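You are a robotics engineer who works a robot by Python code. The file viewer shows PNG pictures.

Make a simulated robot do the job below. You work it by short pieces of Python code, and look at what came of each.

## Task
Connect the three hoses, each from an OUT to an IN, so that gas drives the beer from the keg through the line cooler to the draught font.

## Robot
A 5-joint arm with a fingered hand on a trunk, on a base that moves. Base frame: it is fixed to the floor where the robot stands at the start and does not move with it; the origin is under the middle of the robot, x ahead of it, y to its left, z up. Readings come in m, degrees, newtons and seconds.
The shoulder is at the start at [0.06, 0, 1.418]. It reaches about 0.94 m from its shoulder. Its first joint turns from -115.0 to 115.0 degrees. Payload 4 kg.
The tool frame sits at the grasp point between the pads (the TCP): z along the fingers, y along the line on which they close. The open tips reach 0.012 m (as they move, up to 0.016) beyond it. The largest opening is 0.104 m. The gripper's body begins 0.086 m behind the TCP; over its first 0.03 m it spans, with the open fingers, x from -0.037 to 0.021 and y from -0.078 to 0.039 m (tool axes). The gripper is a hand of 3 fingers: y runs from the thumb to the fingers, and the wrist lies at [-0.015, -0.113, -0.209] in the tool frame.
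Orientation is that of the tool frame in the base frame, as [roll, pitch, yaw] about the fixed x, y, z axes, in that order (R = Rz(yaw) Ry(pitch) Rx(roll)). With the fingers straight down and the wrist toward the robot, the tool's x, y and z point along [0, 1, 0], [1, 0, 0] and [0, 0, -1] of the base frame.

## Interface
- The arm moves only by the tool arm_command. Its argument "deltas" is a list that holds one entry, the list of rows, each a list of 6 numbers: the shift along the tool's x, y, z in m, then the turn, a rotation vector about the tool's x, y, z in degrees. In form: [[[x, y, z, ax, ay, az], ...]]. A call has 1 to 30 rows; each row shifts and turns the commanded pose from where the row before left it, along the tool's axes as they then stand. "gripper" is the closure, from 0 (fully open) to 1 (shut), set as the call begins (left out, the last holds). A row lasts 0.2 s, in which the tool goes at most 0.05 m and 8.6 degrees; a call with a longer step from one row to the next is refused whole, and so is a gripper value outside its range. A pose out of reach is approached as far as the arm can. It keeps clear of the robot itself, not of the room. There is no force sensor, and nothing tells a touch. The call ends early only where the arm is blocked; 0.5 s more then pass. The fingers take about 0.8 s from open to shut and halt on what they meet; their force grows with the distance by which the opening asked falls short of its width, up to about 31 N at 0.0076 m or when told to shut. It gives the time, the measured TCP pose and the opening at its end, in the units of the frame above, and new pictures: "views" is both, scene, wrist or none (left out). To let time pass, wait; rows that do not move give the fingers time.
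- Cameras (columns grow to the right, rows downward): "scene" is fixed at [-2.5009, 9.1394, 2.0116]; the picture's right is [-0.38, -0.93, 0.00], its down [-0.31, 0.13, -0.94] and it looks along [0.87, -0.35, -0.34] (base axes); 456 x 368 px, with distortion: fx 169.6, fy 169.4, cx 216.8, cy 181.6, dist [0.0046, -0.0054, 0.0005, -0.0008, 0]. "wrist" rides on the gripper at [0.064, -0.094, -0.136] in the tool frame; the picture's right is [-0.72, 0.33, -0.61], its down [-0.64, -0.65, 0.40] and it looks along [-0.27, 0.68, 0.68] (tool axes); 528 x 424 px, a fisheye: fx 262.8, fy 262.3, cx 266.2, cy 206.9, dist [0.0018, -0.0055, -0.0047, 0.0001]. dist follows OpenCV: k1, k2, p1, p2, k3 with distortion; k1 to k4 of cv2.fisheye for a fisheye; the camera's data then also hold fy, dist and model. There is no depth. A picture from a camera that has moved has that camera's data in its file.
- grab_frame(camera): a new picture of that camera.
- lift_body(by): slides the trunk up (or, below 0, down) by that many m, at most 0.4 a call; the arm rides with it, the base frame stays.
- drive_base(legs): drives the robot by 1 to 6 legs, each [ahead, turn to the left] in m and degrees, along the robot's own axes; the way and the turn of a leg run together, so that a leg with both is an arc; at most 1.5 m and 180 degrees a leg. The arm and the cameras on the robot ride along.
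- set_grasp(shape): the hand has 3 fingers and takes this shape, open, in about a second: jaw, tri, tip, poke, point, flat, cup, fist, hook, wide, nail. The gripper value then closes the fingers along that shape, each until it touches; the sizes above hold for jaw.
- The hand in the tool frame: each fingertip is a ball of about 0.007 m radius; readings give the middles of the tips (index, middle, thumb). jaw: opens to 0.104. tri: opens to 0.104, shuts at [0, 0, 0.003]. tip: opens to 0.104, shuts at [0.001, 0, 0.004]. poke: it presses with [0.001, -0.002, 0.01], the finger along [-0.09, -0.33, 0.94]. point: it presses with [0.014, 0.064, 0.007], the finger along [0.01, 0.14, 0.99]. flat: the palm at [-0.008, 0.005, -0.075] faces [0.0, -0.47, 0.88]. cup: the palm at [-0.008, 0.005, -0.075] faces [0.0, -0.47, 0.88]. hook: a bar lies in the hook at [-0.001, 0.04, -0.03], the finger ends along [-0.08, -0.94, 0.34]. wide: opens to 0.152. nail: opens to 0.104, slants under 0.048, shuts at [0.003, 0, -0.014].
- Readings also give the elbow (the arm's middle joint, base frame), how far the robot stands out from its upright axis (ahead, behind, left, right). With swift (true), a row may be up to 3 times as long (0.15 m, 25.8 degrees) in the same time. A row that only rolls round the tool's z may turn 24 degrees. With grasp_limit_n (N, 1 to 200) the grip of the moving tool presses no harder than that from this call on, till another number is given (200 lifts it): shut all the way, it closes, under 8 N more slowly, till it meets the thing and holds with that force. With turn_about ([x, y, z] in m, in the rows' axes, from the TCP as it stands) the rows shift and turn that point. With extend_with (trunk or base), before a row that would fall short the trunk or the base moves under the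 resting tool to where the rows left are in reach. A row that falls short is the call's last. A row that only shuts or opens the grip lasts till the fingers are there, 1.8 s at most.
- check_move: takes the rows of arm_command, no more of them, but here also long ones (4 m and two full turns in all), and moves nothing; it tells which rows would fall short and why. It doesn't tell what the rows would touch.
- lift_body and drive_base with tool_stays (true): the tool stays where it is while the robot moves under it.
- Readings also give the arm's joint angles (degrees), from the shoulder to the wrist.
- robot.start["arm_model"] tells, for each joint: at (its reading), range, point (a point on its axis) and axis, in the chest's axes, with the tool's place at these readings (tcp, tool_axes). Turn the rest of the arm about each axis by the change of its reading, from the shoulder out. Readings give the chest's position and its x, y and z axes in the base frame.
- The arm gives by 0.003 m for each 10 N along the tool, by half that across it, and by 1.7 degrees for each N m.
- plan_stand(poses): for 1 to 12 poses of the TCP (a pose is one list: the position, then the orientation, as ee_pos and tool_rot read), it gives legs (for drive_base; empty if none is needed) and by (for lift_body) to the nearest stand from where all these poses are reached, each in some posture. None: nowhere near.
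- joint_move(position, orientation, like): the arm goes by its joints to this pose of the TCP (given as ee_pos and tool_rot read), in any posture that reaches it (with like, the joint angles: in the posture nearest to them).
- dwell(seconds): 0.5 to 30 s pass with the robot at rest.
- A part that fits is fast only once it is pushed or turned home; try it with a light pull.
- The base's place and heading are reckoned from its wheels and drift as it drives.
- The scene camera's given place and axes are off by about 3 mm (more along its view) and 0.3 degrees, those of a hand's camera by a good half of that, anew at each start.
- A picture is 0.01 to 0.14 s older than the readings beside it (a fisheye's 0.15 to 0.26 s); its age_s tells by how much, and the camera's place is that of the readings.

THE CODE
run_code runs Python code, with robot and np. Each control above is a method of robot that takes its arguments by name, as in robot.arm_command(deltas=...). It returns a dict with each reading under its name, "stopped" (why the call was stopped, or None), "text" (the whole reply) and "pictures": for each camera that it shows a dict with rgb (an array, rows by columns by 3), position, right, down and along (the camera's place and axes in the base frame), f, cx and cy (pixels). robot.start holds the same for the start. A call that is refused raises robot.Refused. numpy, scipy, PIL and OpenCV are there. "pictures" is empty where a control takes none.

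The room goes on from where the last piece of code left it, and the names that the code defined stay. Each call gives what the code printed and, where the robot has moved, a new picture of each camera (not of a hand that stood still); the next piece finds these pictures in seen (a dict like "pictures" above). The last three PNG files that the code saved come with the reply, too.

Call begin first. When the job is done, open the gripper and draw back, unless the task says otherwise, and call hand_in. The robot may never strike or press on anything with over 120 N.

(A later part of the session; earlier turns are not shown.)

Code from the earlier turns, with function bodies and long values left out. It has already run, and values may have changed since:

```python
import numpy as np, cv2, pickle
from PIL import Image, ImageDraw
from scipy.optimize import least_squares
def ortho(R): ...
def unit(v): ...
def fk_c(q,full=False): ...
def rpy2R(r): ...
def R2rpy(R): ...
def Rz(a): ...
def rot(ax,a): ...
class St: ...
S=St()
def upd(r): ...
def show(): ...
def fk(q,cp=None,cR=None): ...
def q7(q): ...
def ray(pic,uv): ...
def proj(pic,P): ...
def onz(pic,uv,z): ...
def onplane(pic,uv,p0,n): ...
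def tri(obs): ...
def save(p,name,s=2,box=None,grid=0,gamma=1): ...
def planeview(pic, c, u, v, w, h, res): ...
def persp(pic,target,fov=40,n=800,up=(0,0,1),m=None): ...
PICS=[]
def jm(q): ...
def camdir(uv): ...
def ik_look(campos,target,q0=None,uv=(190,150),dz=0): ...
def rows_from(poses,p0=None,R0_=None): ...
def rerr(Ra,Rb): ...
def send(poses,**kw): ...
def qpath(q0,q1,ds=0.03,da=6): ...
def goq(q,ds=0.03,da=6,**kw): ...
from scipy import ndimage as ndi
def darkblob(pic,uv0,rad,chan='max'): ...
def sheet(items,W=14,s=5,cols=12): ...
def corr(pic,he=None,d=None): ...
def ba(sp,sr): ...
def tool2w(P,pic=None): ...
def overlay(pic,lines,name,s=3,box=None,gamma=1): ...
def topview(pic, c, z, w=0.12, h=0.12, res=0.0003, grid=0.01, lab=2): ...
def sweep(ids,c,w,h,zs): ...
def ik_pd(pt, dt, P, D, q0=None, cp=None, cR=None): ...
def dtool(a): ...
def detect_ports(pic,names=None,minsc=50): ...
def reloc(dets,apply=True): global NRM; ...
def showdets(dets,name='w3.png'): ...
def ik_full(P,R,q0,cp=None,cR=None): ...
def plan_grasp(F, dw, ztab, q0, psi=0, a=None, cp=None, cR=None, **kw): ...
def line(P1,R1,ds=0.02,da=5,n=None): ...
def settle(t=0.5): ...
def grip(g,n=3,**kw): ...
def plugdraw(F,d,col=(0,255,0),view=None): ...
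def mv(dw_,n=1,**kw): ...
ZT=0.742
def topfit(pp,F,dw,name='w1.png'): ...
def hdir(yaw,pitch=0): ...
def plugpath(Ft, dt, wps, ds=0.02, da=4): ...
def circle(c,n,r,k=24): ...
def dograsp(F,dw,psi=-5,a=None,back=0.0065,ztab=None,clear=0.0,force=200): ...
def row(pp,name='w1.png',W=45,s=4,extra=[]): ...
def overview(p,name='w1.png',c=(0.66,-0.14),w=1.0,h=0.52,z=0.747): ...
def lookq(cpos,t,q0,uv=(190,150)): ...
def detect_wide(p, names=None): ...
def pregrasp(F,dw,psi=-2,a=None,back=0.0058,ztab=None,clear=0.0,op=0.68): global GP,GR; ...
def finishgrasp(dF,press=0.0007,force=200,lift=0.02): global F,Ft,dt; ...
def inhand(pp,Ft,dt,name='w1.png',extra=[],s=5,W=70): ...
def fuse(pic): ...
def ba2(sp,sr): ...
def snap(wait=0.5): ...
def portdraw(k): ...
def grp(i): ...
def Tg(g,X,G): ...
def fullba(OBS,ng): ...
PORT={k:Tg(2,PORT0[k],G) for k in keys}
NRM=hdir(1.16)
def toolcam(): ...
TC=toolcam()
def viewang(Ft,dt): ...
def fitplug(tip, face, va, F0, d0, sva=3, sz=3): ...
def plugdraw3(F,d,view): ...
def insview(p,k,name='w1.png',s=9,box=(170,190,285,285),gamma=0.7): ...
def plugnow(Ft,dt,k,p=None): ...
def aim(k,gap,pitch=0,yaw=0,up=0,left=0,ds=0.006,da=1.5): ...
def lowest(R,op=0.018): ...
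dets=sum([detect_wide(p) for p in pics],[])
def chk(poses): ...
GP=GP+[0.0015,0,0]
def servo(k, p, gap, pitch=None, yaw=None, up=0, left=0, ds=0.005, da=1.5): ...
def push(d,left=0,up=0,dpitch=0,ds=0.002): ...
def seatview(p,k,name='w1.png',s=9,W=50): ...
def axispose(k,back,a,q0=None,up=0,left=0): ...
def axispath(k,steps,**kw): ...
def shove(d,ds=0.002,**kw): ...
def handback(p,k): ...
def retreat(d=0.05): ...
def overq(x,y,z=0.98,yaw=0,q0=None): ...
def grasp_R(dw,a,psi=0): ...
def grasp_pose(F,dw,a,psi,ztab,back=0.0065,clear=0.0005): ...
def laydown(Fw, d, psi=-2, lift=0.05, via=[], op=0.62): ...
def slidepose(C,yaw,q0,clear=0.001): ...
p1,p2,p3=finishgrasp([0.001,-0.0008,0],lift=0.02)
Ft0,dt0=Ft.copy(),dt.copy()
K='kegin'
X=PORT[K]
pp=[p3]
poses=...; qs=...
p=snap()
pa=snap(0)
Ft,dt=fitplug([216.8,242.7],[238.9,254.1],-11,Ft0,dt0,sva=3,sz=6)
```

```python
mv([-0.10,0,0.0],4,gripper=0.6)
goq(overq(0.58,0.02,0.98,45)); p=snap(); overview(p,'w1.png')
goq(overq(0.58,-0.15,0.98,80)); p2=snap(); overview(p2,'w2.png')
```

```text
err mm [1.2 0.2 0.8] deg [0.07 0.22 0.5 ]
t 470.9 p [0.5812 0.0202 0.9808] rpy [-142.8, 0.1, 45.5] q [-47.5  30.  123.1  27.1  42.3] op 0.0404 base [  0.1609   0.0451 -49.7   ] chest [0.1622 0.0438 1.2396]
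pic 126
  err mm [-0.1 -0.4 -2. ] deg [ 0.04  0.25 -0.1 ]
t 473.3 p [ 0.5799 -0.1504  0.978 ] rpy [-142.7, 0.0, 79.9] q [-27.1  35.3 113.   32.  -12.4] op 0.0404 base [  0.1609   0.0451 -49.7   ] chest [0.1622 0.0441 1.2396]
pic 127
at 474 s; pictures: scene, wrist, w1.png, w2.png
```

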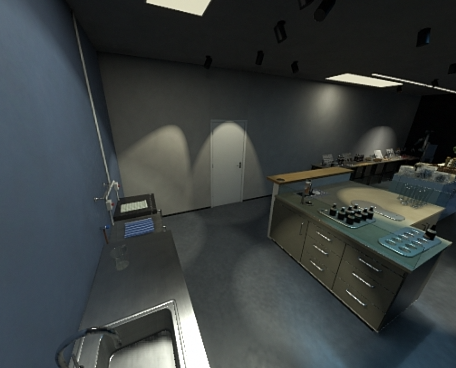

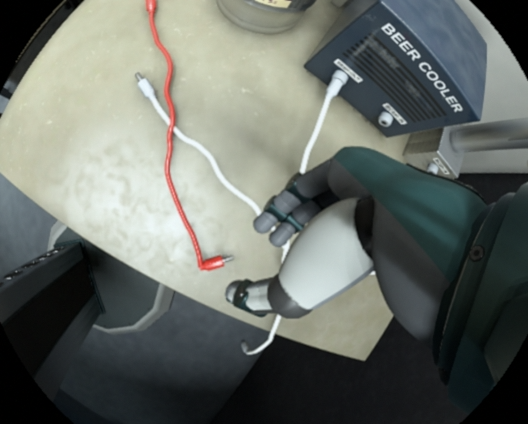

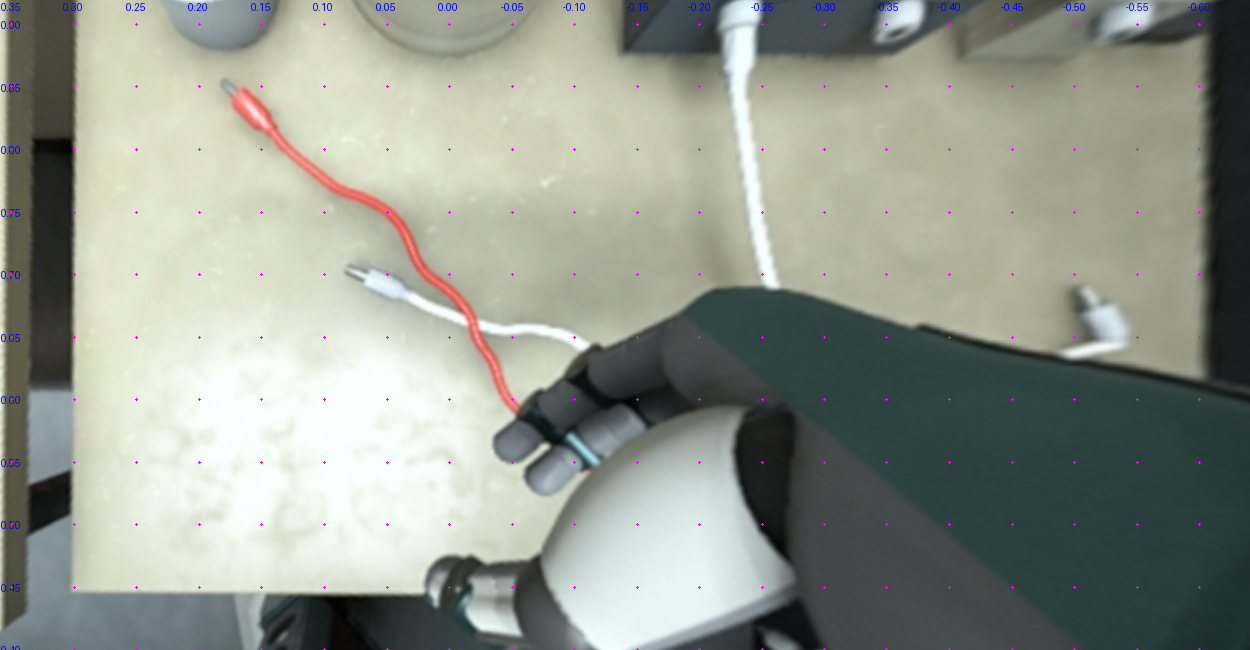

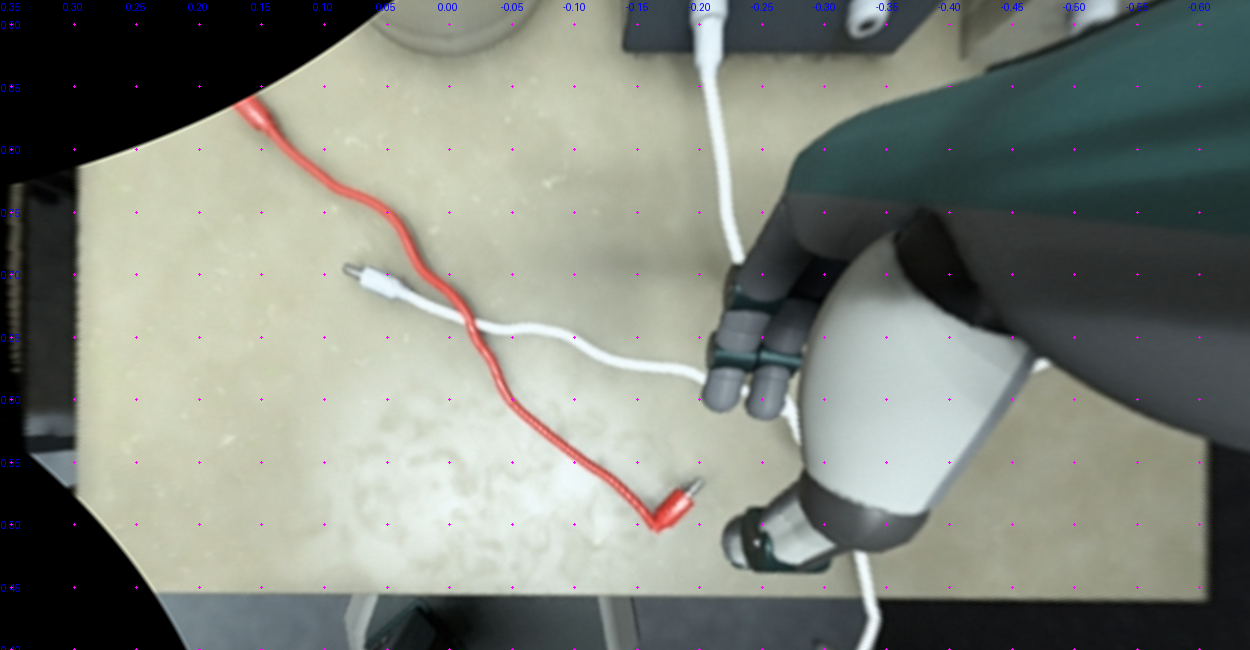

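```python
goq([-10,22,135,15,20]); print(S.r['stands out'])
r=upd(robot.drive_base(legs=[[0,-25],[-0.042,0],[0,118]])); show()
def relocalize(views):
    global dets
    pics=[]
    for cpos,t,roll in views:
        az=np.degrees(np.arctan2(cpos[1]-S.cp[1],cpos[0]-S.cp[0]))
        q=lookq(cpos,t,[S.base[2]-az,45,125,-65,roll]); P=fk(q)[0]
        assert P[0]<0.78 and P[2]>0.86
        goq(q); pics.append(snap())
    dets=sum([detect_wide(p) for p in pics],[]); showdets(dets); reloc(dets,False)
goq([45,25,130,-10,0])
relocalize([([0.57,0.14,1.04],[0.86,0.08,1.02],-20),([0.58,0.04,1.03],[0.86,0.08,1.02],-90),([0.58,-0.02,0.97],[0.86,-0.12,0.92],-50)])
```

```text
err mm [-0.8  0.9 -1.4] deg [-0.11 -0.17 -0.13]
t 476.1 p [ 0.4786 -0.1977  0.99  ] rpy [-150.7, -2.8, 30.4] q [ -9.8  22.1 135.2  14.6  19.9] op 0.0404 base [  0.1609   0.0451 -49.7   ] chest [0.1623 0.0436 1.2396]
[0.468, 0.286, 0.326, 0.326]
t 483.1 p [0.3666 0.4212 0.9906] rpy [-150.6, -2.7, 125.4] q [ -9.8  22.1 135.2  14.6  19.8] op 0.0404 base [ 0.1509  0.0872 45.1   ] chest [0.1512 0.0851 1.2399]
  err mm [ 0.9  0.4 -1. ] deg [-0.   -0.   -0.14]
t 486.9 p [0.6614 0.1453 1.012 ] rpy [-178.0, 0.0, 90.1] q [ 44.9  25.1 130.  -10.2   0.1] op 0.0404 base [ 0.1509  0.0872 45.1   ] chest [0.1515 0.0854 1.2399]
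look [ 53.9  63.  127.5 -88.9  56.1] 0.0 tcp [0.7139 0.0863 0.9511] cam [0.5698 0.1389 1.04  ]
  err mm [-0.4 -2.   1.9] deg [-0.06 -0.1  -0.18]
t 489.9 p [0.7135 0.0843 0.953 ] rpy [147.0, -54.4, 64.6] q [ 54.   62.9 127.7 -89.1  56.1] op 0.0404 base [ 0.1509  0.0872 45.1   ] chest [0.1514 0.0851 1.2399]
pic 128
look [  45.6   49.9  131.7  -97.2 -122.5] 0.022 tcp [0.7382 0.0862 1.1035] cam [0.5792 0.0586 1.03  ]
  err mm [ 1.2 -0.1  0.3] deg [ 0.22 -0.05  0.13]
t 497.4 p [0.7394 0.0861 1.1038] rpy [-42.5, 57.3, -81.4] q [  45.5   49.9  131.6  -97.3 -122.3] op 0.0404 base [ 0.1509  0.0872 45.1   ] chest [0.1513 0.0851 1.2399]
pic 129
look [ 72.7  54.9 121.8 -74.7 -35.6] 0.0 tcp [ 0.7032 -0.1474  0.9666] cam [ 0.58 -0.02  0.97]
  err mm [ 0.4  1.2 -0.3] deg [-0.11 -0.3   0.18]
t 501.8 p [ 0.7036 -0.1462  0.9663] rpy [141.3, 34.7, 70.9] q [ 72.6  55.  122.  -75.1 -35.6] op 0.0404 base [ 0.1509  0.0872 45.1   ] chest [0.1514 0.0851 1.2399]
pic 130
reloc mm [ 3.9106 21.4016  0.0824] deg 1.36 res px [-0.2  0.3 -0.4  0.6 -0.4  0.6  0.   0.4  0.1  0.4 -0.   0.4 -0.   0.6  0.2  0.6]
at 502 s; pictures: scene, wrist, w3.png
```

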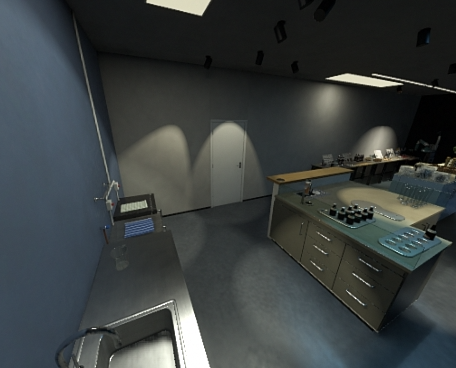

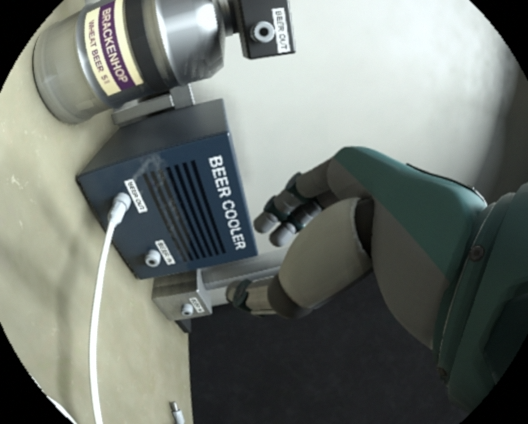

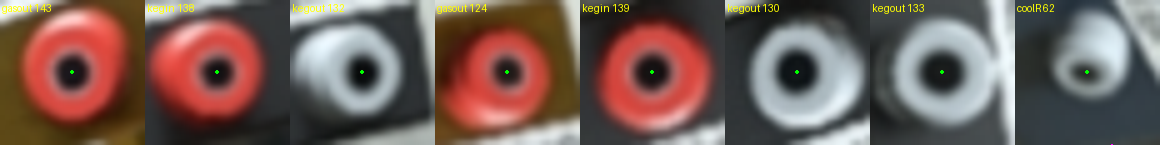

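```python
for i in range(3): reloc(dets)
print(PORT,NRM)
goq([55,35,130,-20,0])
goq(overq(0.68,0.06,0.90,60)); p=snap(); Image.fromarray(topview(p,(0.72,0.12),0.748,0.45,0.35,0.0004,0.02,2)).save('w1.png')
```

```text
reloc mm [ 3.9106 21.4016  0.0824] deg 1.36 res px [-0.2  0.3 -0.4  0.6 -0.4  0.6  0.   0.4  0.1  0.4 -0.   0.4 -0.   0.6  0.2  0.6]
reloc mm [-0.144  -0.0761  0.0779] deg 0.18 res px [-0.2  0.4 -0.3  0.6 -0.3  0.6  0.2  0.3 -0.   0.4 -0.1  0.4 -0.   0.6  0.3  0.3]
reloc mm [-0.0189 -0.0101  0.0773] deg 0.02 res px [-0.2  0.4 -0.3  0.6 -0.3  0.6  0.2  0.3 -0.   0.4 -0.1  0.4 -0.   0.6  0.3  0.2]
{'gasout': array([0.8582, 0.205 , 1.0213]), 'kegin': array([0.8616, 0.0569, 1.0212]), 'kegout': array([ 0.8631, -0.007 ,  1.0213]), 'coolL': array([ 0.8674, -0.1696,  0.8002]), 'coolR': array([ 0.8703, -0.2797,  0.8   ]), 'font': array([ 0.8744, -0.4353,  0.7997])} [0.9997 0.0253 0.    ]
  err mm [1.1 0.9 1.1] deg [ 0.09 -0.03  0.  ]
t 505.3 p [0.6498 0.0653 0.9516] rpy [-178.0, -0.1, 80.2] q [ 54.8  34.9 130.  -19.9   0.2] op 0.0404 base [ 0.1509  0.0872 45.1   ] chest [0.1514 0.0851 1.2399]
  err mm [-0.1 -1.5 -0.8] deg [-0.06 -0.31  0.1 ]
t 507.2 p [0.6799 0.0585 0.8992] rpy [-143.3, -0.1, 60.1] q [56.2 53.2 94.2 32.4 18.9] op 0.0404 base [ 0.1509  0.0872 45.1   ] chest [0.1515 0.085  1.2399]
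pic 131
at 508 s; pictures: scene, wrist, w1.png
```

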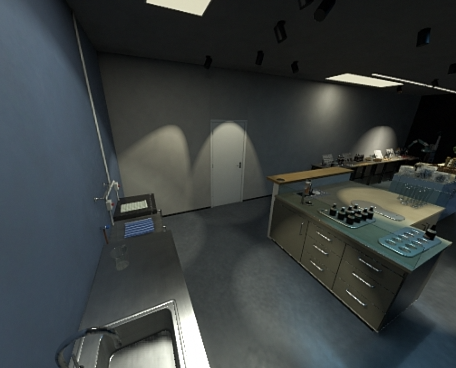

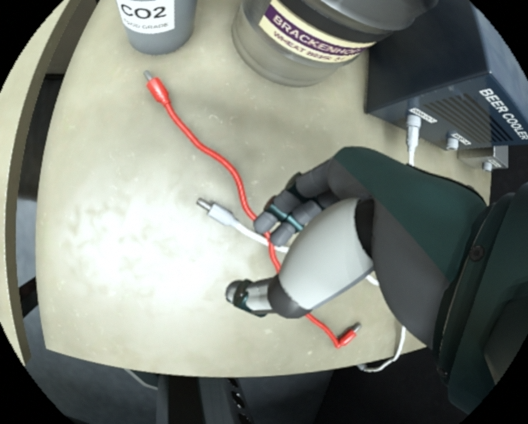

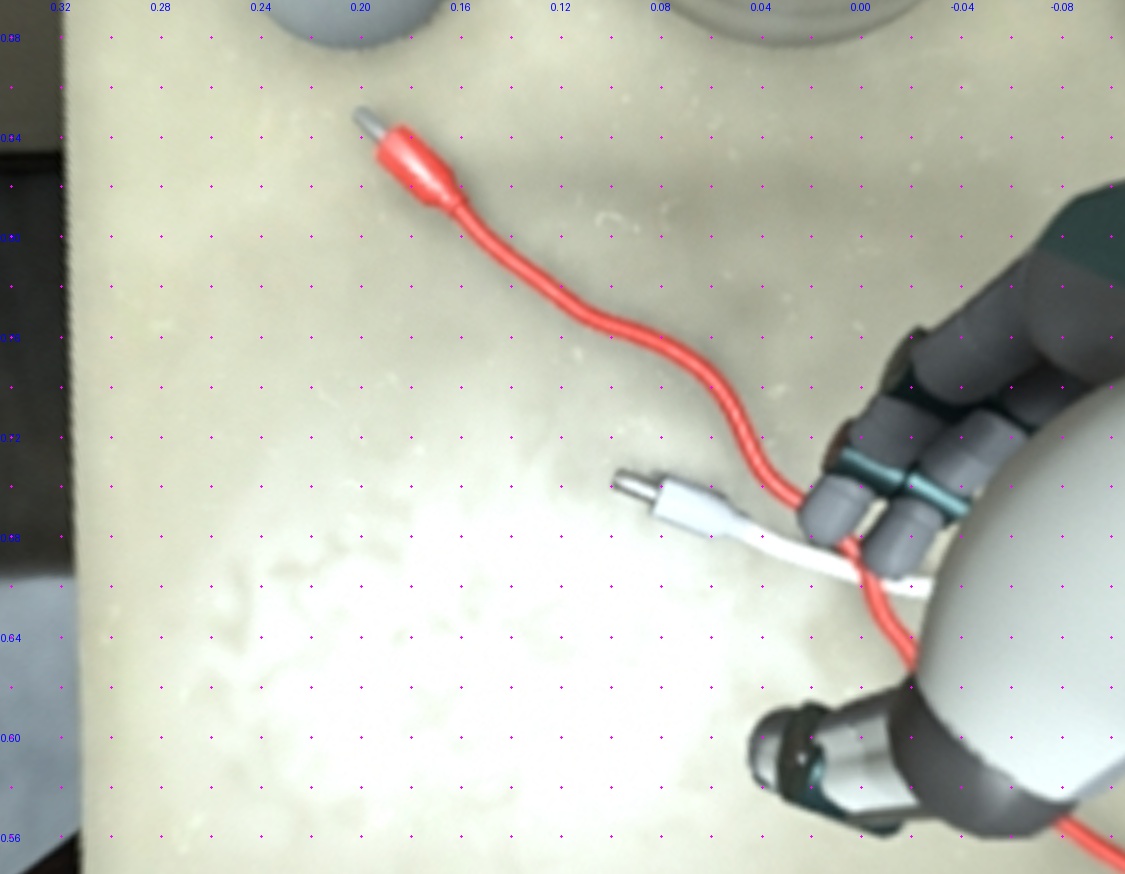

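```python
d=hdir(62); C=np.array([0.7995,0.1495,0.751])
q,ap,P,R,c=plan_grasp(C+d*0.015,d,ZT,[45,80,80,-20,30],psi=-6,clear=0.0); print(q,ap,c,P)
goq(ik_full(P+[0,0,0.05],R,q)[0],gripper=0.72); send(line(P+[0,0,0.004],R)); pa=snap()
send(line(P-[0,0,0.001],R)); grip(1,6,grasp_limit_n=14); pb=snap()
mv([-0.012,0.004,0.035],4); pc=snap(); print(S.op)
Image.fromarray(np.hstack([np.array(save(x,None,3,(150,160,330,340))) for x in (pa,pb,pc)])).save('w1.png')
```

```text
[ 46.0781  79.1879  90.4258 -38.8266  34.586 ] (np.float64(25.603251484164712), -6) 1.4907860866526592e-13 [0.7998 0.1509 0.7555]
  err mm [-0.2  0.5 -0.6] deg [ 0.14  0.18 -0.06]
t 509.8 p [0.7996 0.1514 0.8049] rpy [173.6, -25.5, 64.7] q [ 46.1  70.8  97.6 -37.3  34.7] op 0.0281 base [ 0.1509  0.0872 45.1   ] chest [0.1515 0.0852 1.2399]
  err mm [0.5 0.1 0.7] deg [-0.02 -0.14 -0.03]
pic 132
  err mm [ 0.1 -0.   0.8] deg [-0.09 -0.31 -0.02]
opening 0.0 [ 0.0068  0.0045  0.0051 -0.011   0.0059  0.0051  0.     -0.011   0.0046]
pic 133
pic 134
0.0
at 516 s; pictures: scene, wrist, w1.png
```

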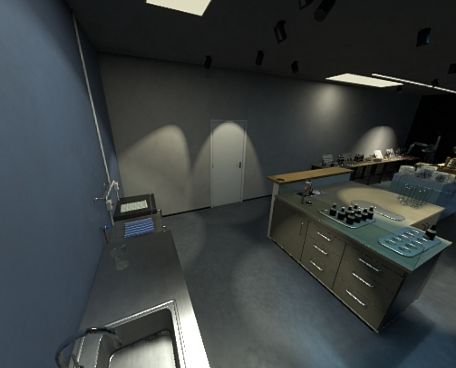

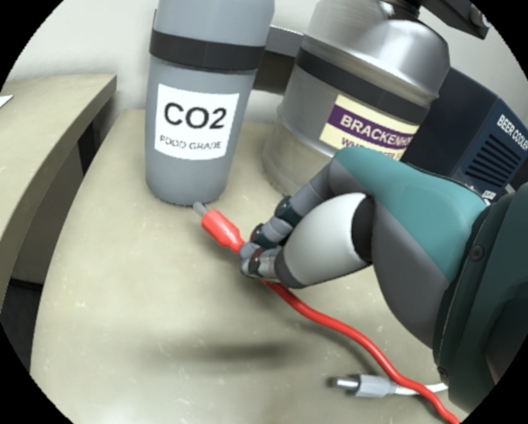

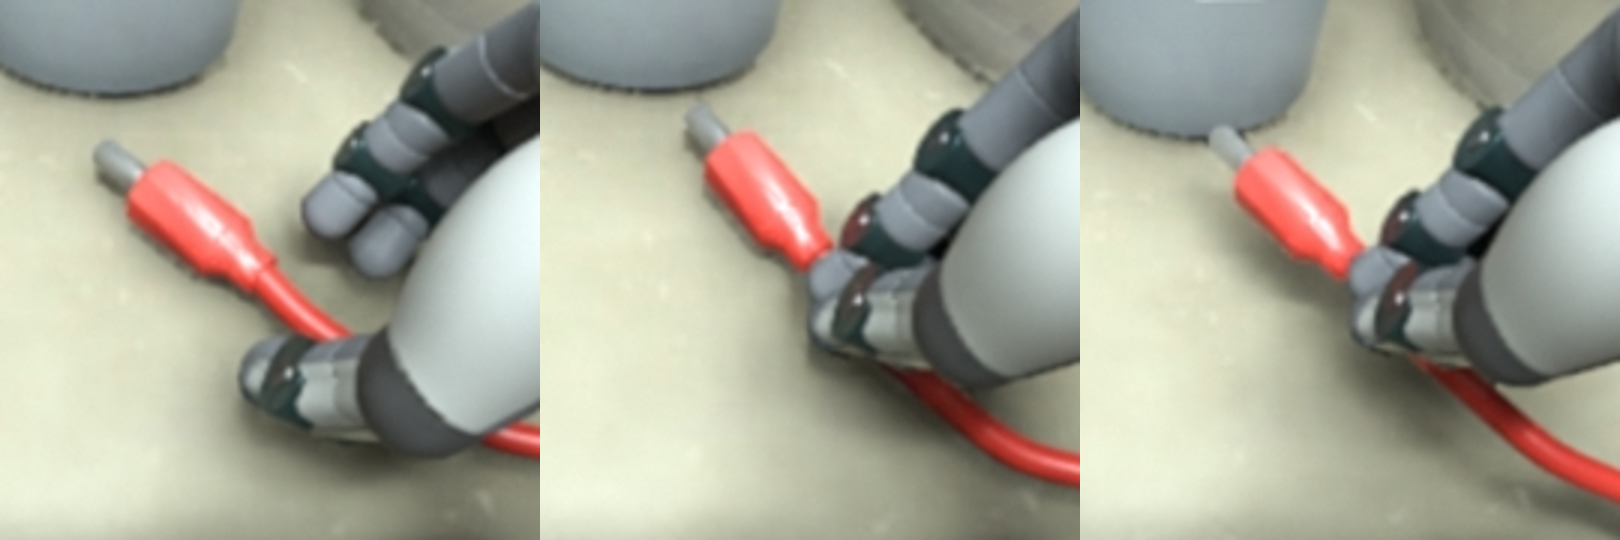

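```python
poses=[]; qq=S.q
for C,yaw,h in [((0.75,0.19),72,0.07),((0.69,0.222),85,0.07),((0.63,0.232),98,0.04),((0.605,0.232),103,0.003)]:
    q2,P,R=slidepose(C,yaw,qq); q2=ik_full(P+[0,0,h],R,q2)[0]; poses+=qpath(qq,q2,0.012,3); qq=q2
send(poses); pa=snap(); grip(0.62,3,grasp_limit_n=200); mv([0,0,0.03],2)
goq(overq(0.60,0.12,0.88,70)); p=snap(); Image.fromarray(topview(p,(0.62,0.1),0.75,0.45,0.35,0.0004,0.02,2)).save('w1.png')
```

```text
[ 41.8  74.9  98.6 -37.   27.1] [18.3 -3. ]
[ 37.2  72.5 107.6 -41.3  16.4] [10.7 -3. ]
[ 33.9  71.5 116.3 -47.9   4.1] [ 2.7 -3. ]
[ 32.8  71.5 119.9 -51.5  -0.8] [-0.5 -3. ]
  err mm [ 1.1 -1.3 -0.4] deg [-0.13  0.07 -0.08]
pic 135
opening 0.0376 [ 0.0059  0.0257  0.0036 -0.011   0.0264  0.0041 -0.0002 -0.0287  0.0032]
  err mm [-1.3  1.3  0.1] deg [ 0.03 -0.22 -0.3 ]
t 527.0 p [0.5987 0.1213 0.8801] rpy [-143.2, -0.1, 69.7] q [ 49.5  48.5 111.7  19.7  16.1] op 0.0376 base [ 0.1509  0.0872 45.1   ] chest [0.1513 0.0849 1.2399]
pic 136
at 528 s; pictures: scene, wrist, w1.png
```

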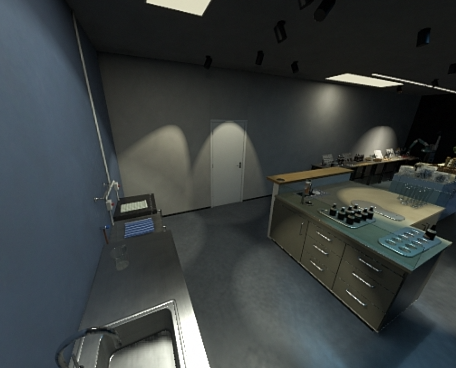

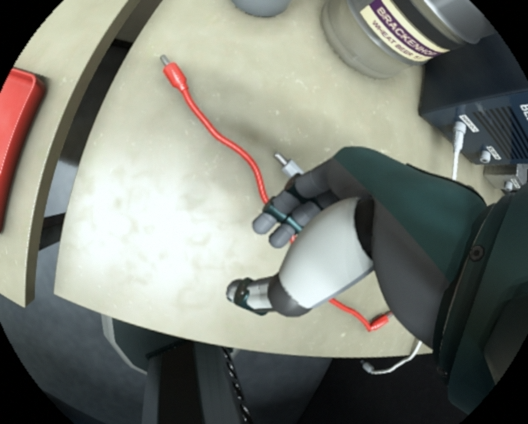

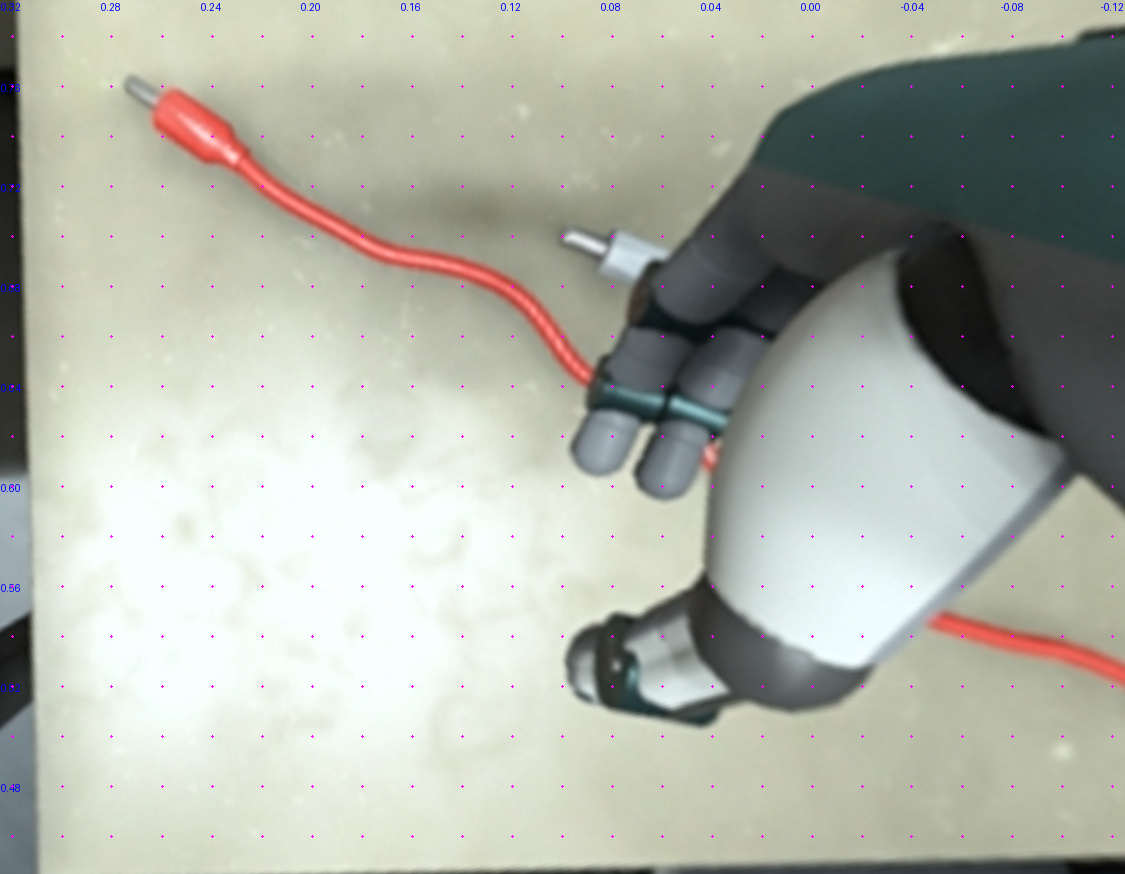

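```python
q,P,R=slidepose((0.7455,0.248),76,[35,70,100,-40,30])
goq(ik_full(P+[0,0,0.05],R,q)[0],gripper=0.55); send(line(P+[0,0,0.004],R)); pa=snap()
send(line(P,R)); grip(0.77,3)
poses=[]; qq=q
for C,yaw in [((0.70,0.262),84),((0.65,0.272),93),((0.60,0.276),101),((0.575,0.274),106)]:
    q2,P,R=slidepose(C,yaw,qq); poses+=qpath(qq,q2,0.01,3); qq=q2
send(poses); pb=snap(); grip(0.55,3); mv([0,0,0.02],2); pc=snap()
Image.fromarray(np.hstack([np.array(save(x,None,3,(170,180,330,340))) for x in (pa,pb,pc)])).save('w1.png')
Image.fromarray(topview(pc,(0.58,0.27),0.750,0.12,0.1,0.0002,0.01)).save('w2.png')
```

```text
[ 36.   75.4  97.9 -37.4  29.5] [20.1 -3. ]
  err mm [ 1.3 -2.2 -0.2] deg [-0.2   0.33  0.  ]
t 529.8 p [0.7466 0.2458 0.8063] rpy [177.1, -19.8, 77.0] q [ 36.1  67.  104.2 -35.   29.4] op 0.0453 base [ 0.1509  0.0872 45.1   ] chest [0.1513 0.085  1.2399]
  err mm [-1.   2.4  1.1] deg [0.05 0.08 0.04]
pic 137
  err mm [ 1.7 -2.  -0.9] deg [-0.05  0.1   0.04]
opening 0.0194 [ 0.0061  0.0158  0.0037 -0.0114  0.0165  0.0036  0.     -0.015   0.0021]
[ 33.3  73.4 104.8 -40.6  22.6] [15. -3.]
[ 30.4  72.1 112.  -45.1  14.8] [ 9.6 -3. ]
[ 27.7  71.8 118.9 -51.    8.1] [ 5.3 -3. ]
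[ 26.5  72.  122.3 -54.4   3.4] [ 2.2 -3. ]
  err mm [ 0.1  0.6 -0. ] deg [ 0.21 -0.25  0.07]
pic 138
opening 0.0499 [ 0.006   0.0298  0.0039 -0.0107  0.0296  0.0039  0.0001 -0.0353  0.0027]
pic 139
at 542 s; pictures: scene, wrist, w1.png, w2.png
```

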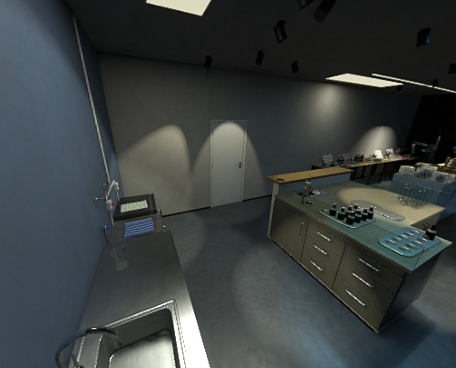

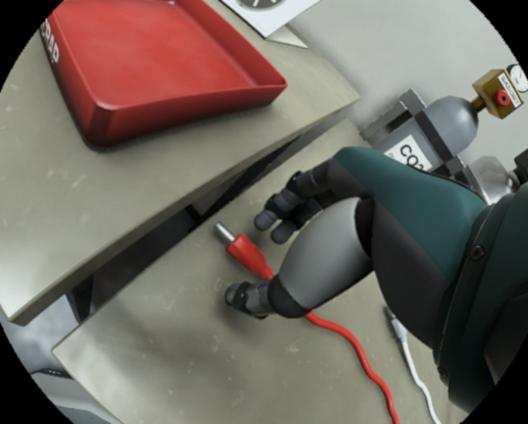

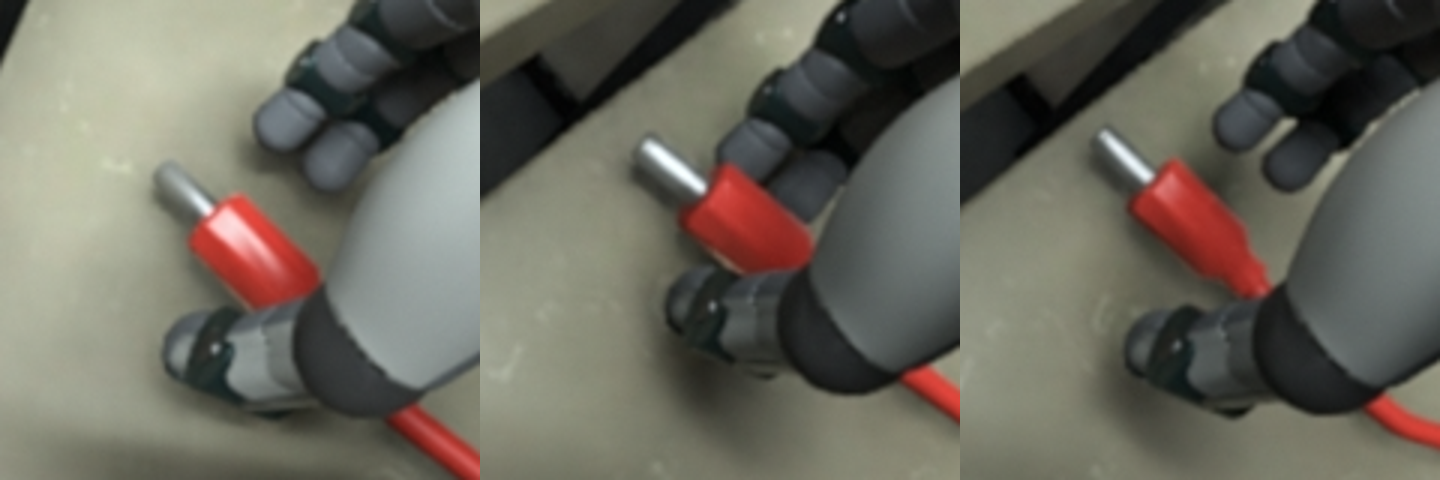

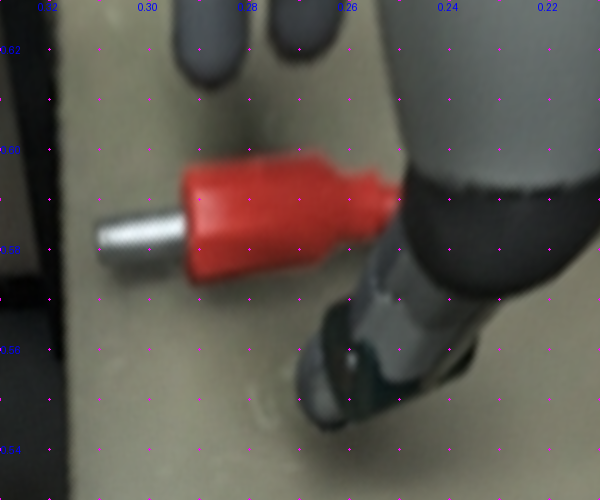

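```python
F=np.array([0.5845,0.2925,0.7505]); dw=hdir(98.5)
p1=pregrasp(F,dw,psi=-2,back=0.005)
```

```text
grasp [ 26.9  72.  120.4 -52.1  12.3] [ 7.8 -2. ] [0.5861 0.2811 0.7538] 0.0 tips over axis [ 0.9848 -1.5    -0.2888]
  err mm [-0.6  0.7 -2.7] deg [ 0.1  -0.17  0.1 ]
off [-0.6842  0.7386  1.3232] tips z [0.753  0.7507 0.7511]
pic 140
at 544 s; pictures: scene, wrist, w1.png
```

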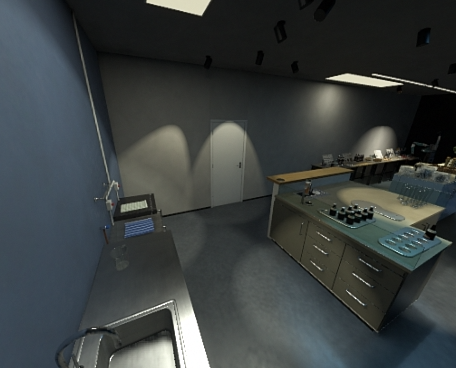

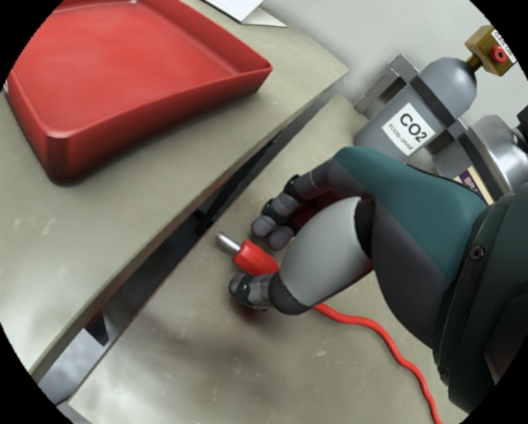

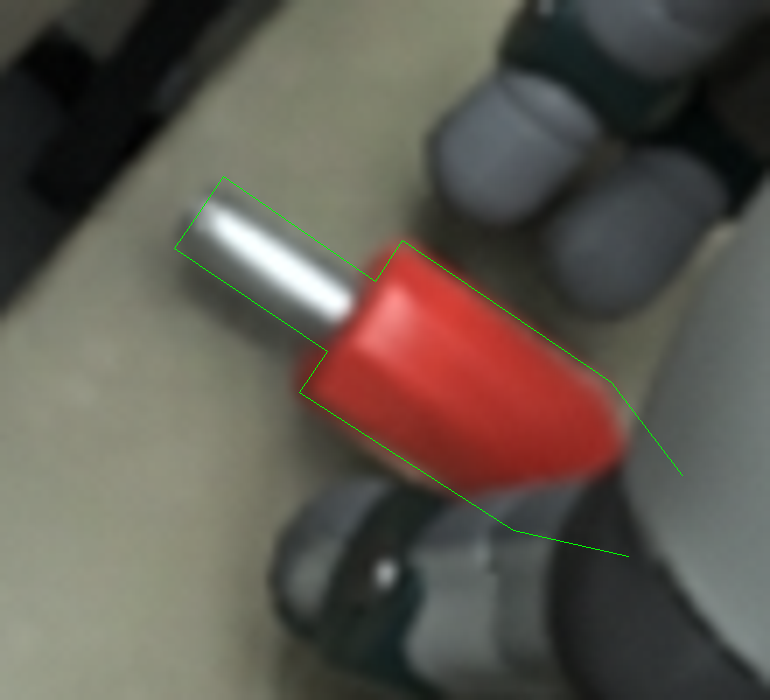

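```python
GP=np.array([S.p[0],S.p[1]-0.0003,GP[2]])
p1,p2,p3=finishgrasp([0,0,0],press=0.0013,force=18,lift=0.02); print(Ft,dt); Ft0,dt0=Ft.copy(),dt.copy()
```

```text
err mm [-0.7 -1.1  1.7] deg [ 0.   -0.18  0.  ]
tips z [0.7523 0.75   0.7504]
pic 141
opening 0.0083 [ 0.0064  0.0117  0.0041 -0.011   0.0119  0.0044 -0.0001 -0.0172  0.0041]
opening 0.0088 [ 0.0066  0.0106  0.004  -0.0102  0.0122  0.0036 -0.0001 -0.0164  0.0029]
pic 142
pic 143
0.0087 [[0.0066, 0.0106, 0.004], [-0.0102, 0.0122, 0.0036], [-0.0001, -0.0164, 0.0029]]
[0.0105 0.0006 0.0048] [ 0.9907 -0.      0.1362]
at 550 s; pictures: scene, wrist, w1.png
```

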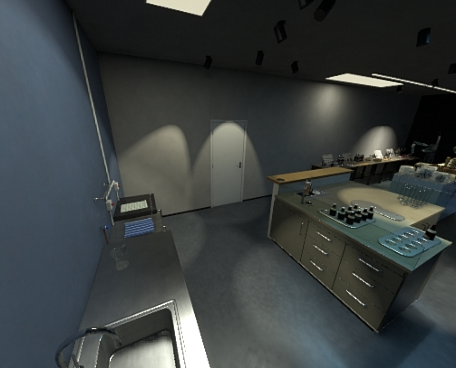

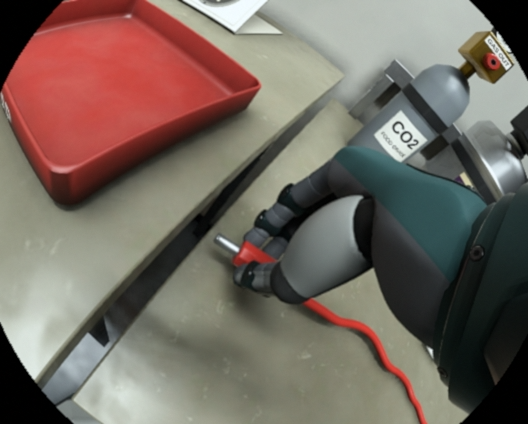

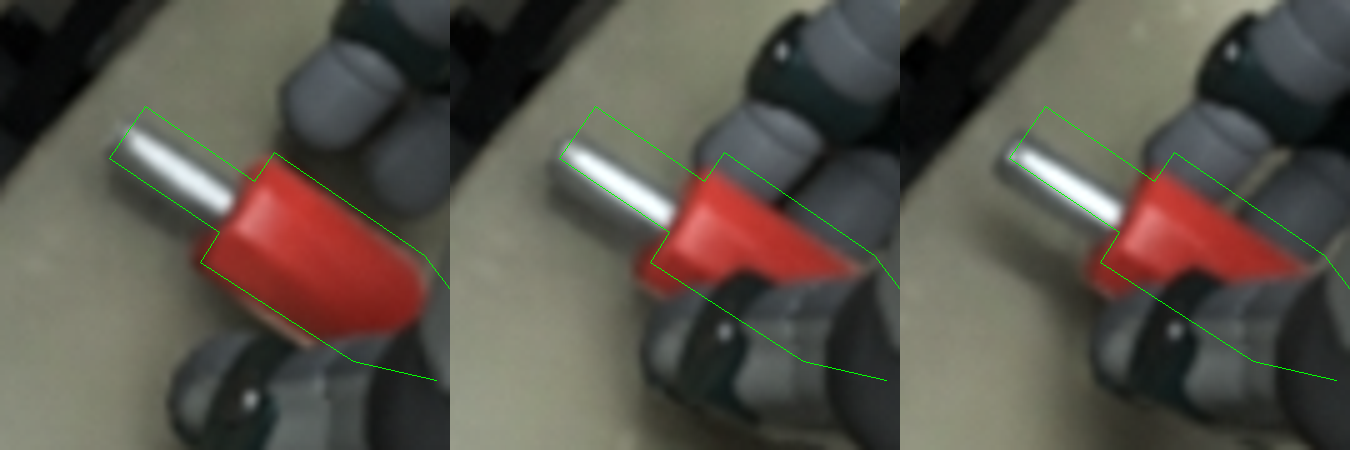

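```python
Ft,dt=fitplug([216.4,237.0],[240.3,252.1],9,Ft0,dt0,sva=3); Ft0,dt0=Ft.copy(),dt.copy()
K='kegin'; X=PORT[K]; pp=[p3]
for w in [[([0.61,0.28,0.83],hdir(90,10)),([0.68,0.24,0.92],hdir(68,20))],[([0.75,0.15,0.985],hdir(42,22))],[([0.795,0.075,1.005],hdir(20,20))]]:
    poses,qs=plugpath(Ft,dt,w,ds=0.015,da=3); send(poses); pp.append(snap()); print(S.op,S.r['fingertips'],S.q)
    if S.op<0.005: break
row(pp,W=45,s=4,name='w2.png'); save(pp[-1],'w1.png',12,(200,215,275,280),grid=10,gamma=0.6)
```

```text
F [10.7405 -2.6788  5.096 ] rot y,z [-2.7 -0.6] view angle 8.8 res [ 1.2  0.7 -1.4 -0.9 -0.1 -0.3 -0.2 -0.2 -0.8]
  err mm [-0.5 -1.  -1.1] deg [ 0.17  0.17 -0.2 ]
pic 144
0.0088 [[0.0066, 0.0106, 0.004], [-0.0102, 0.0122, 0.0036], [0.0017, -0.0163, 0.0033]] [ 37.5  48.4 130.6 -49.   41.5]
  err mm [-0.4  0.6  3. ] deg [ 0.02 -0.13  0.07]
pic 145
0.0088 [[0.0066, 0.0106, 0.004], [-0.0102, 0.0122, 0.0036], [0.0017, -0.0163, 0.0033]] [ 47.7  37.5 121.2 -19.1  55.9]
  err mm [1.3 0.3 1.4] deg [ 0.15  0.03 -0.  ]
pic 146
0.0089 [[0.0066, 0.0106, 0.004], [-0.0102, 0.0122, 0.0036], [0.0012, -0.0152, 0.0026]] [ 54.6  39.1 107.6   1.6  69.2]
at 560 s; pictures: scene, wrist, w2.png, w1.png
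```

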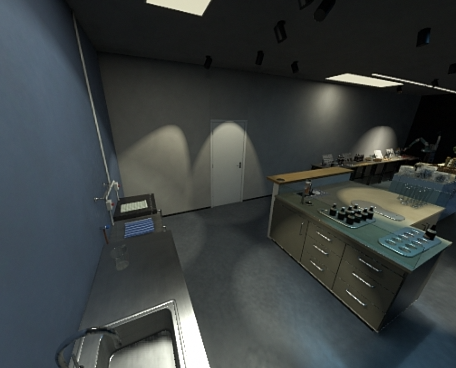

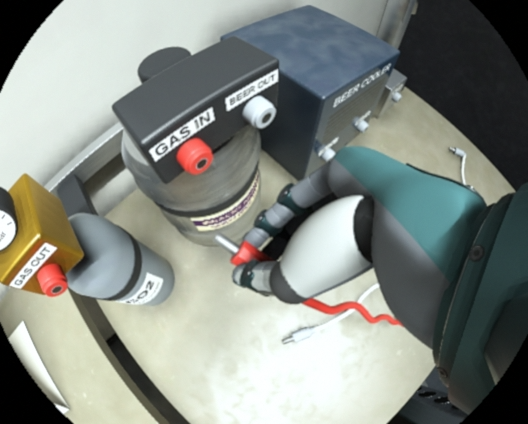

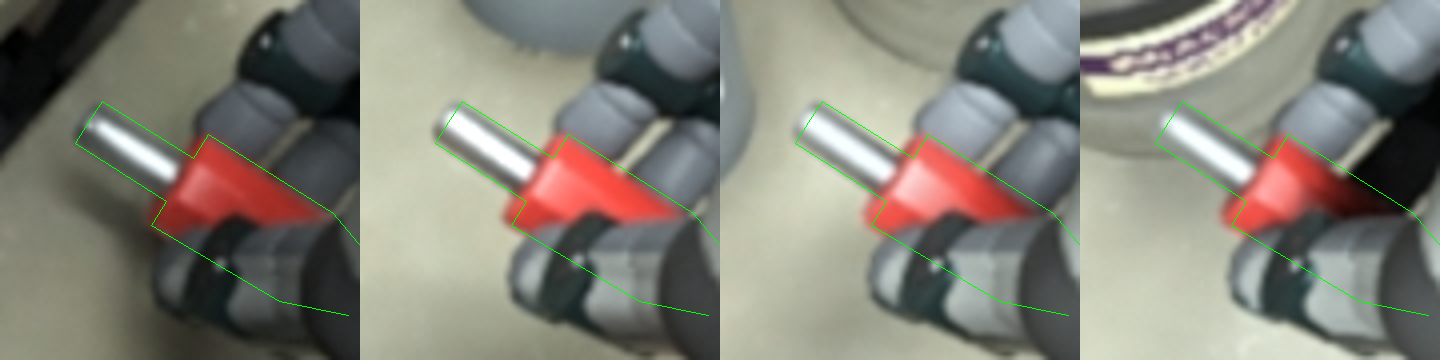

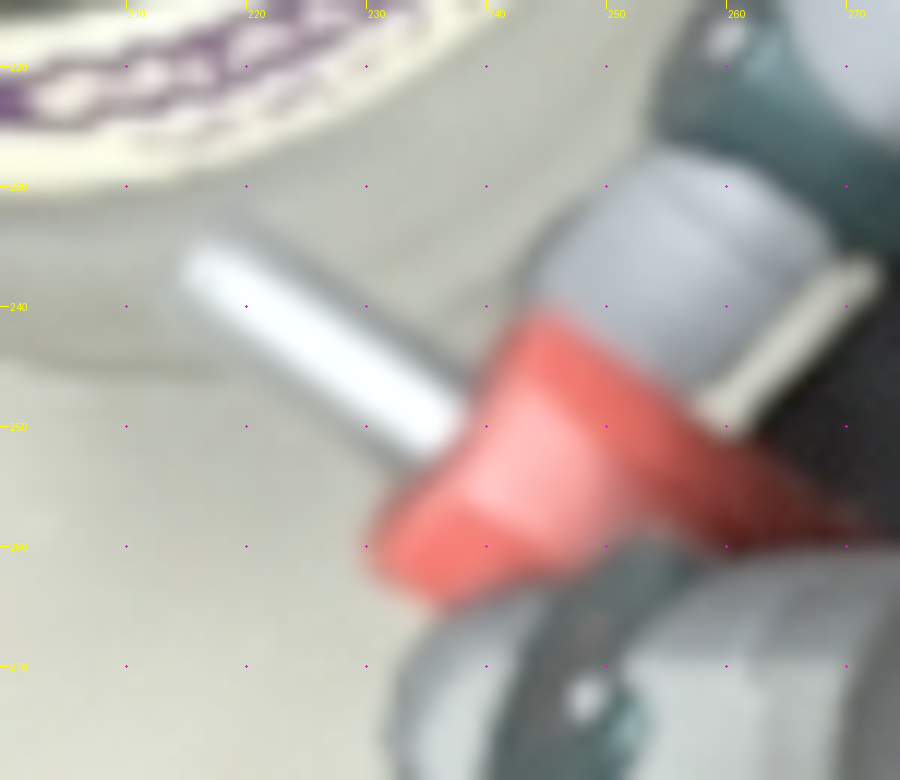

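```python
def stemfit(pic,tip0,base0,rpx,rng=5,arng=14):
    # finds the stem's axis and end in the picture: two parallel edges rpx from the axis
    a=np.array(pic['rgb']).astype(np.float32); a=np.log(a+12)
    x0,y0=190,205; a=ndi.gaussian_filter(a[y0:y0+80,x0:x0+80],(0.5,0.5,0))
    gx=np.gradient(a,axis=1); gy=np.gradient(a,axis=0)
    tip0=np.array(tip0,float); base0=np.array(base0,float); L=np.linalg.norm(base0-tip0); a0=np.arctan2(*(base0-tip0)[::-1]); mid=(tip0+base0)/2
    def G(P,n):
        c=[P[...,1]-y0,P[...,0]-x0]
        return np.stack([ndi.map_coordinates(gx[...,k],c,order=1)*n[0]+ndi.map_coordinates(gy[...,k],c,order=1)*n[1] for k in range(3)],-1).mean(-1)
    best=(-1e9,); offs=np.arange(-rng,rng+.01,0.25); s=np.linspace(-L/2+4,L/2-5,12)
    for da in np.radians(np.arange(-arng,arng+.1,1.0)):
        u=np.array([np.cos(a0+da),np.sin(a0+da)]); n=np.array([u[1],-u[0]])
        P=mid+offs[:,None,None]*n+s[None,:,None]*u
        g1=G(P+rpx*n,n); g2=-G(P-rpx*n,n)      # brighter outside: the stem's flanks are dark
        f=lambda g: np.tanh(g/0.08).mean(-1)*0.5+g.mean(-1)*3
        h=1.0*(f(-G(P+0.45*rpx*n,n))+f(G(P-0.45*rpx*n,n)))*0.15
        sc=f(g1)+f(g2)+h-0.0004*np.degrees(da)**2*0.2
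        i=sc.argmax()
        if sc[i]>best[0]: best=(sc[i],da,offs[i],u,n)
    sc,da,off,u,n=best
    return np.degrees(da),off,sc,mid+off*n,u
items=[]
for i,rp in [(65,4.9),(66,4.9),(67,4.9),(86,6.0),(88,6.0),(123,4.8),(124,4.8),(143,4.9),(145,4.9),(146,4.9)]:
    t0,b0=([218,234],[240,250]) if i not in(123,124) else ([218,239],[240,252])
    da,off,sc,m,u=stemfit(PICS[i],t0,b0,rp,arng=22); n=np.array([u[1],-u[0]])
    items.append((PICS[i],np.array([230.,243]),[(m+u*t+n*r,(0,255,0)) for t in (-12,-6,0,6) for r in (-rp,0,rp)],f'{i} ang {np.degrees(np.arctan2(u[1],u[0])):.0f} {sc:.2f}'))
sheet(items,W=24,s=6,cols=5).save('w1.png')
```

```text
at 560 s; pictures: w1.png
```

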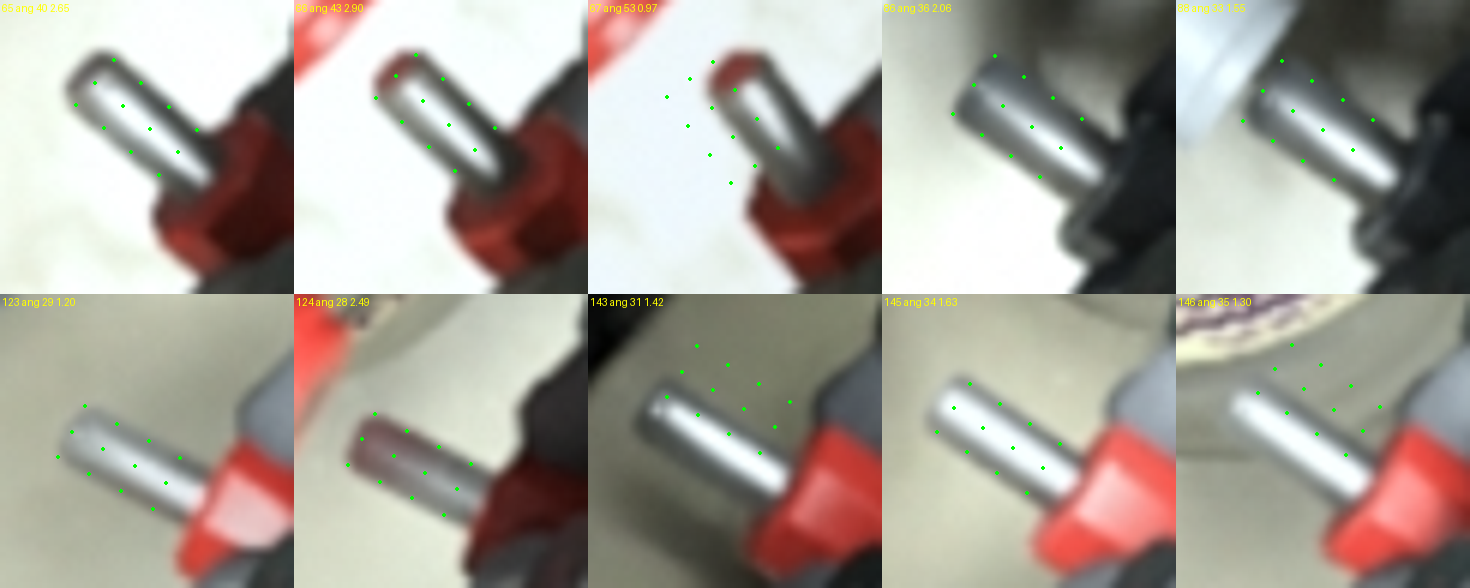

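```python
import inspect
def stemfit(pic,tip0,base0,rpx,rng=3.5,arng=12):
    a=np.array(pic['rgb']).astype(np.float32); x0,y0=190,205; a=np.log(a[y0:y0+80,x0:x0+80]+12).mean(2); a=ndi.gaussian_filter(a,0.5)
    gx=np.gradient(a,axis=1); gy=np.gradient(a,axis=0)
    tip0=np.array(tip0,float); base0=np.array(base0,float); L=np.linalg.norm(base0-tip0); a0=np.arctan2(*(base0-tip0)[::-1]); mid=(tip0+base0)/2
    def G(P,n):
        c=[P[...,1]-y0,P[...,0]-x0]; return ndi.map_coordinates(gx,c,order=1)*n[0]+ndi.map_coordinates(gy,c,order=1)*n[1]
    best=(-1e9,); offs=np.arange(-rng,rng+.01,0.25); s=np.linspace(-L/2+4,L/2-5,12)
    f=lambda g: np.tanh(g/0.08).mean(-1)*0.5+g.mean(-1)*3
    for da in np.radians(np.arange(-arng,arng+.1,1.0)):
        u=np.array([np.cos(a0+da),np.sin(a0+da)]); n=np.array([u[1],-u[0]])
        P=mid+offs[:,None,None]*n+s[None,:,None]*u
        f1=f(G(P+rpx*n,n)); f2=f(-G(P-rpx*n,n))
        sc=f1+f2+np.minimum(f1,f2)-0.0005*np.degrees(da)**2
        i=sc.argmax()
        if sc[i]>best[0]: best=(sc[i],da,offs[i],u,n)
    sc,da,off,u,n=best
    return np.degrees(da),off,sc,mid+off*n,u
def track(pic,Ft,dt,rpx):
    da,off,sc,m,u=stemfit(pic,proj(TC,Ft+0.018*dt),proj(TC,Ft),rpx); n=np.array([u[1],-u[0]])
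    piv=Ft+dt*(0.001-Ft[0])/dt[0]; L=np.linalg.norm(Ft-piv)
    def un(x):
        d=unit(rot([0,0,1],x[2])@rot([0,1,0],x[1])@dt); return piv+[0,x[0],0]+d*L,d
    def res(x):
        F,d=un(x); return np.r_[(proj(TC,F+0.018*d)-m)@n/0.4,(proj(TC,F)-m)@n/0.4,x[0]/0.0015,x[1]/8,(x[2]+0.12*x[1])/1.5]
    x=least_squares(res,np.zeros(3),x_scale=[1e-3,1,1]).x
    print('track: dang %.0f off %.1f score %.2f -> dy %.1f mm, rot y %.1f z %.1f'%(da,off,sc,x[0]*1000,x[1],x[2])); return *un(x),sc
p=pp[-1]
Ft,dt=fitplug([215.2,236.2],[237.4,251.0],10,Ft0,dt0,sva=3)
for k in ('kegin','kegout','gasout'):
    uv=proj(p,PORT[k]); u,sc,ax=darkblob(p,uv,0.0035/np.linalg.norm(PORT[k]-p['position'])*262); print(k,uv,u,sc,(onz(p,u,PORT[k][2])-PORT[k])*1000)
track(p,Ft,dt,4.9); insview(p,K,'w1.png',5,(160,90,300,290))
```

```text
F [12.1622 -3.1265  5.2118] rot y,z [ 1.8 -0.1] view angle 9.9 res [-0.3 -0.   0.5 -0.1 -0.   0.3 -0.   0.1 -1. ]
kegin [200.2381 163.406 ] [201.1996 163.2425] 107.38519 [-0.3992 -0.5956  0.    ]
kegout [264.983  117.5767] [265.9585 117.38  ] 78.43558 [-0.3754 -0.7007  0.    ]
gasout [ 55.8778 289.1986] [ 56.4244 289.1227] 110.78848 [-0.3059 -0.5898  0.    ]
track: dang 1 off 0.0 score -0.12 -> dy -0.3 mm, rot y 1.7 z -0.1
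at 560 s; pictures: w1.png
```

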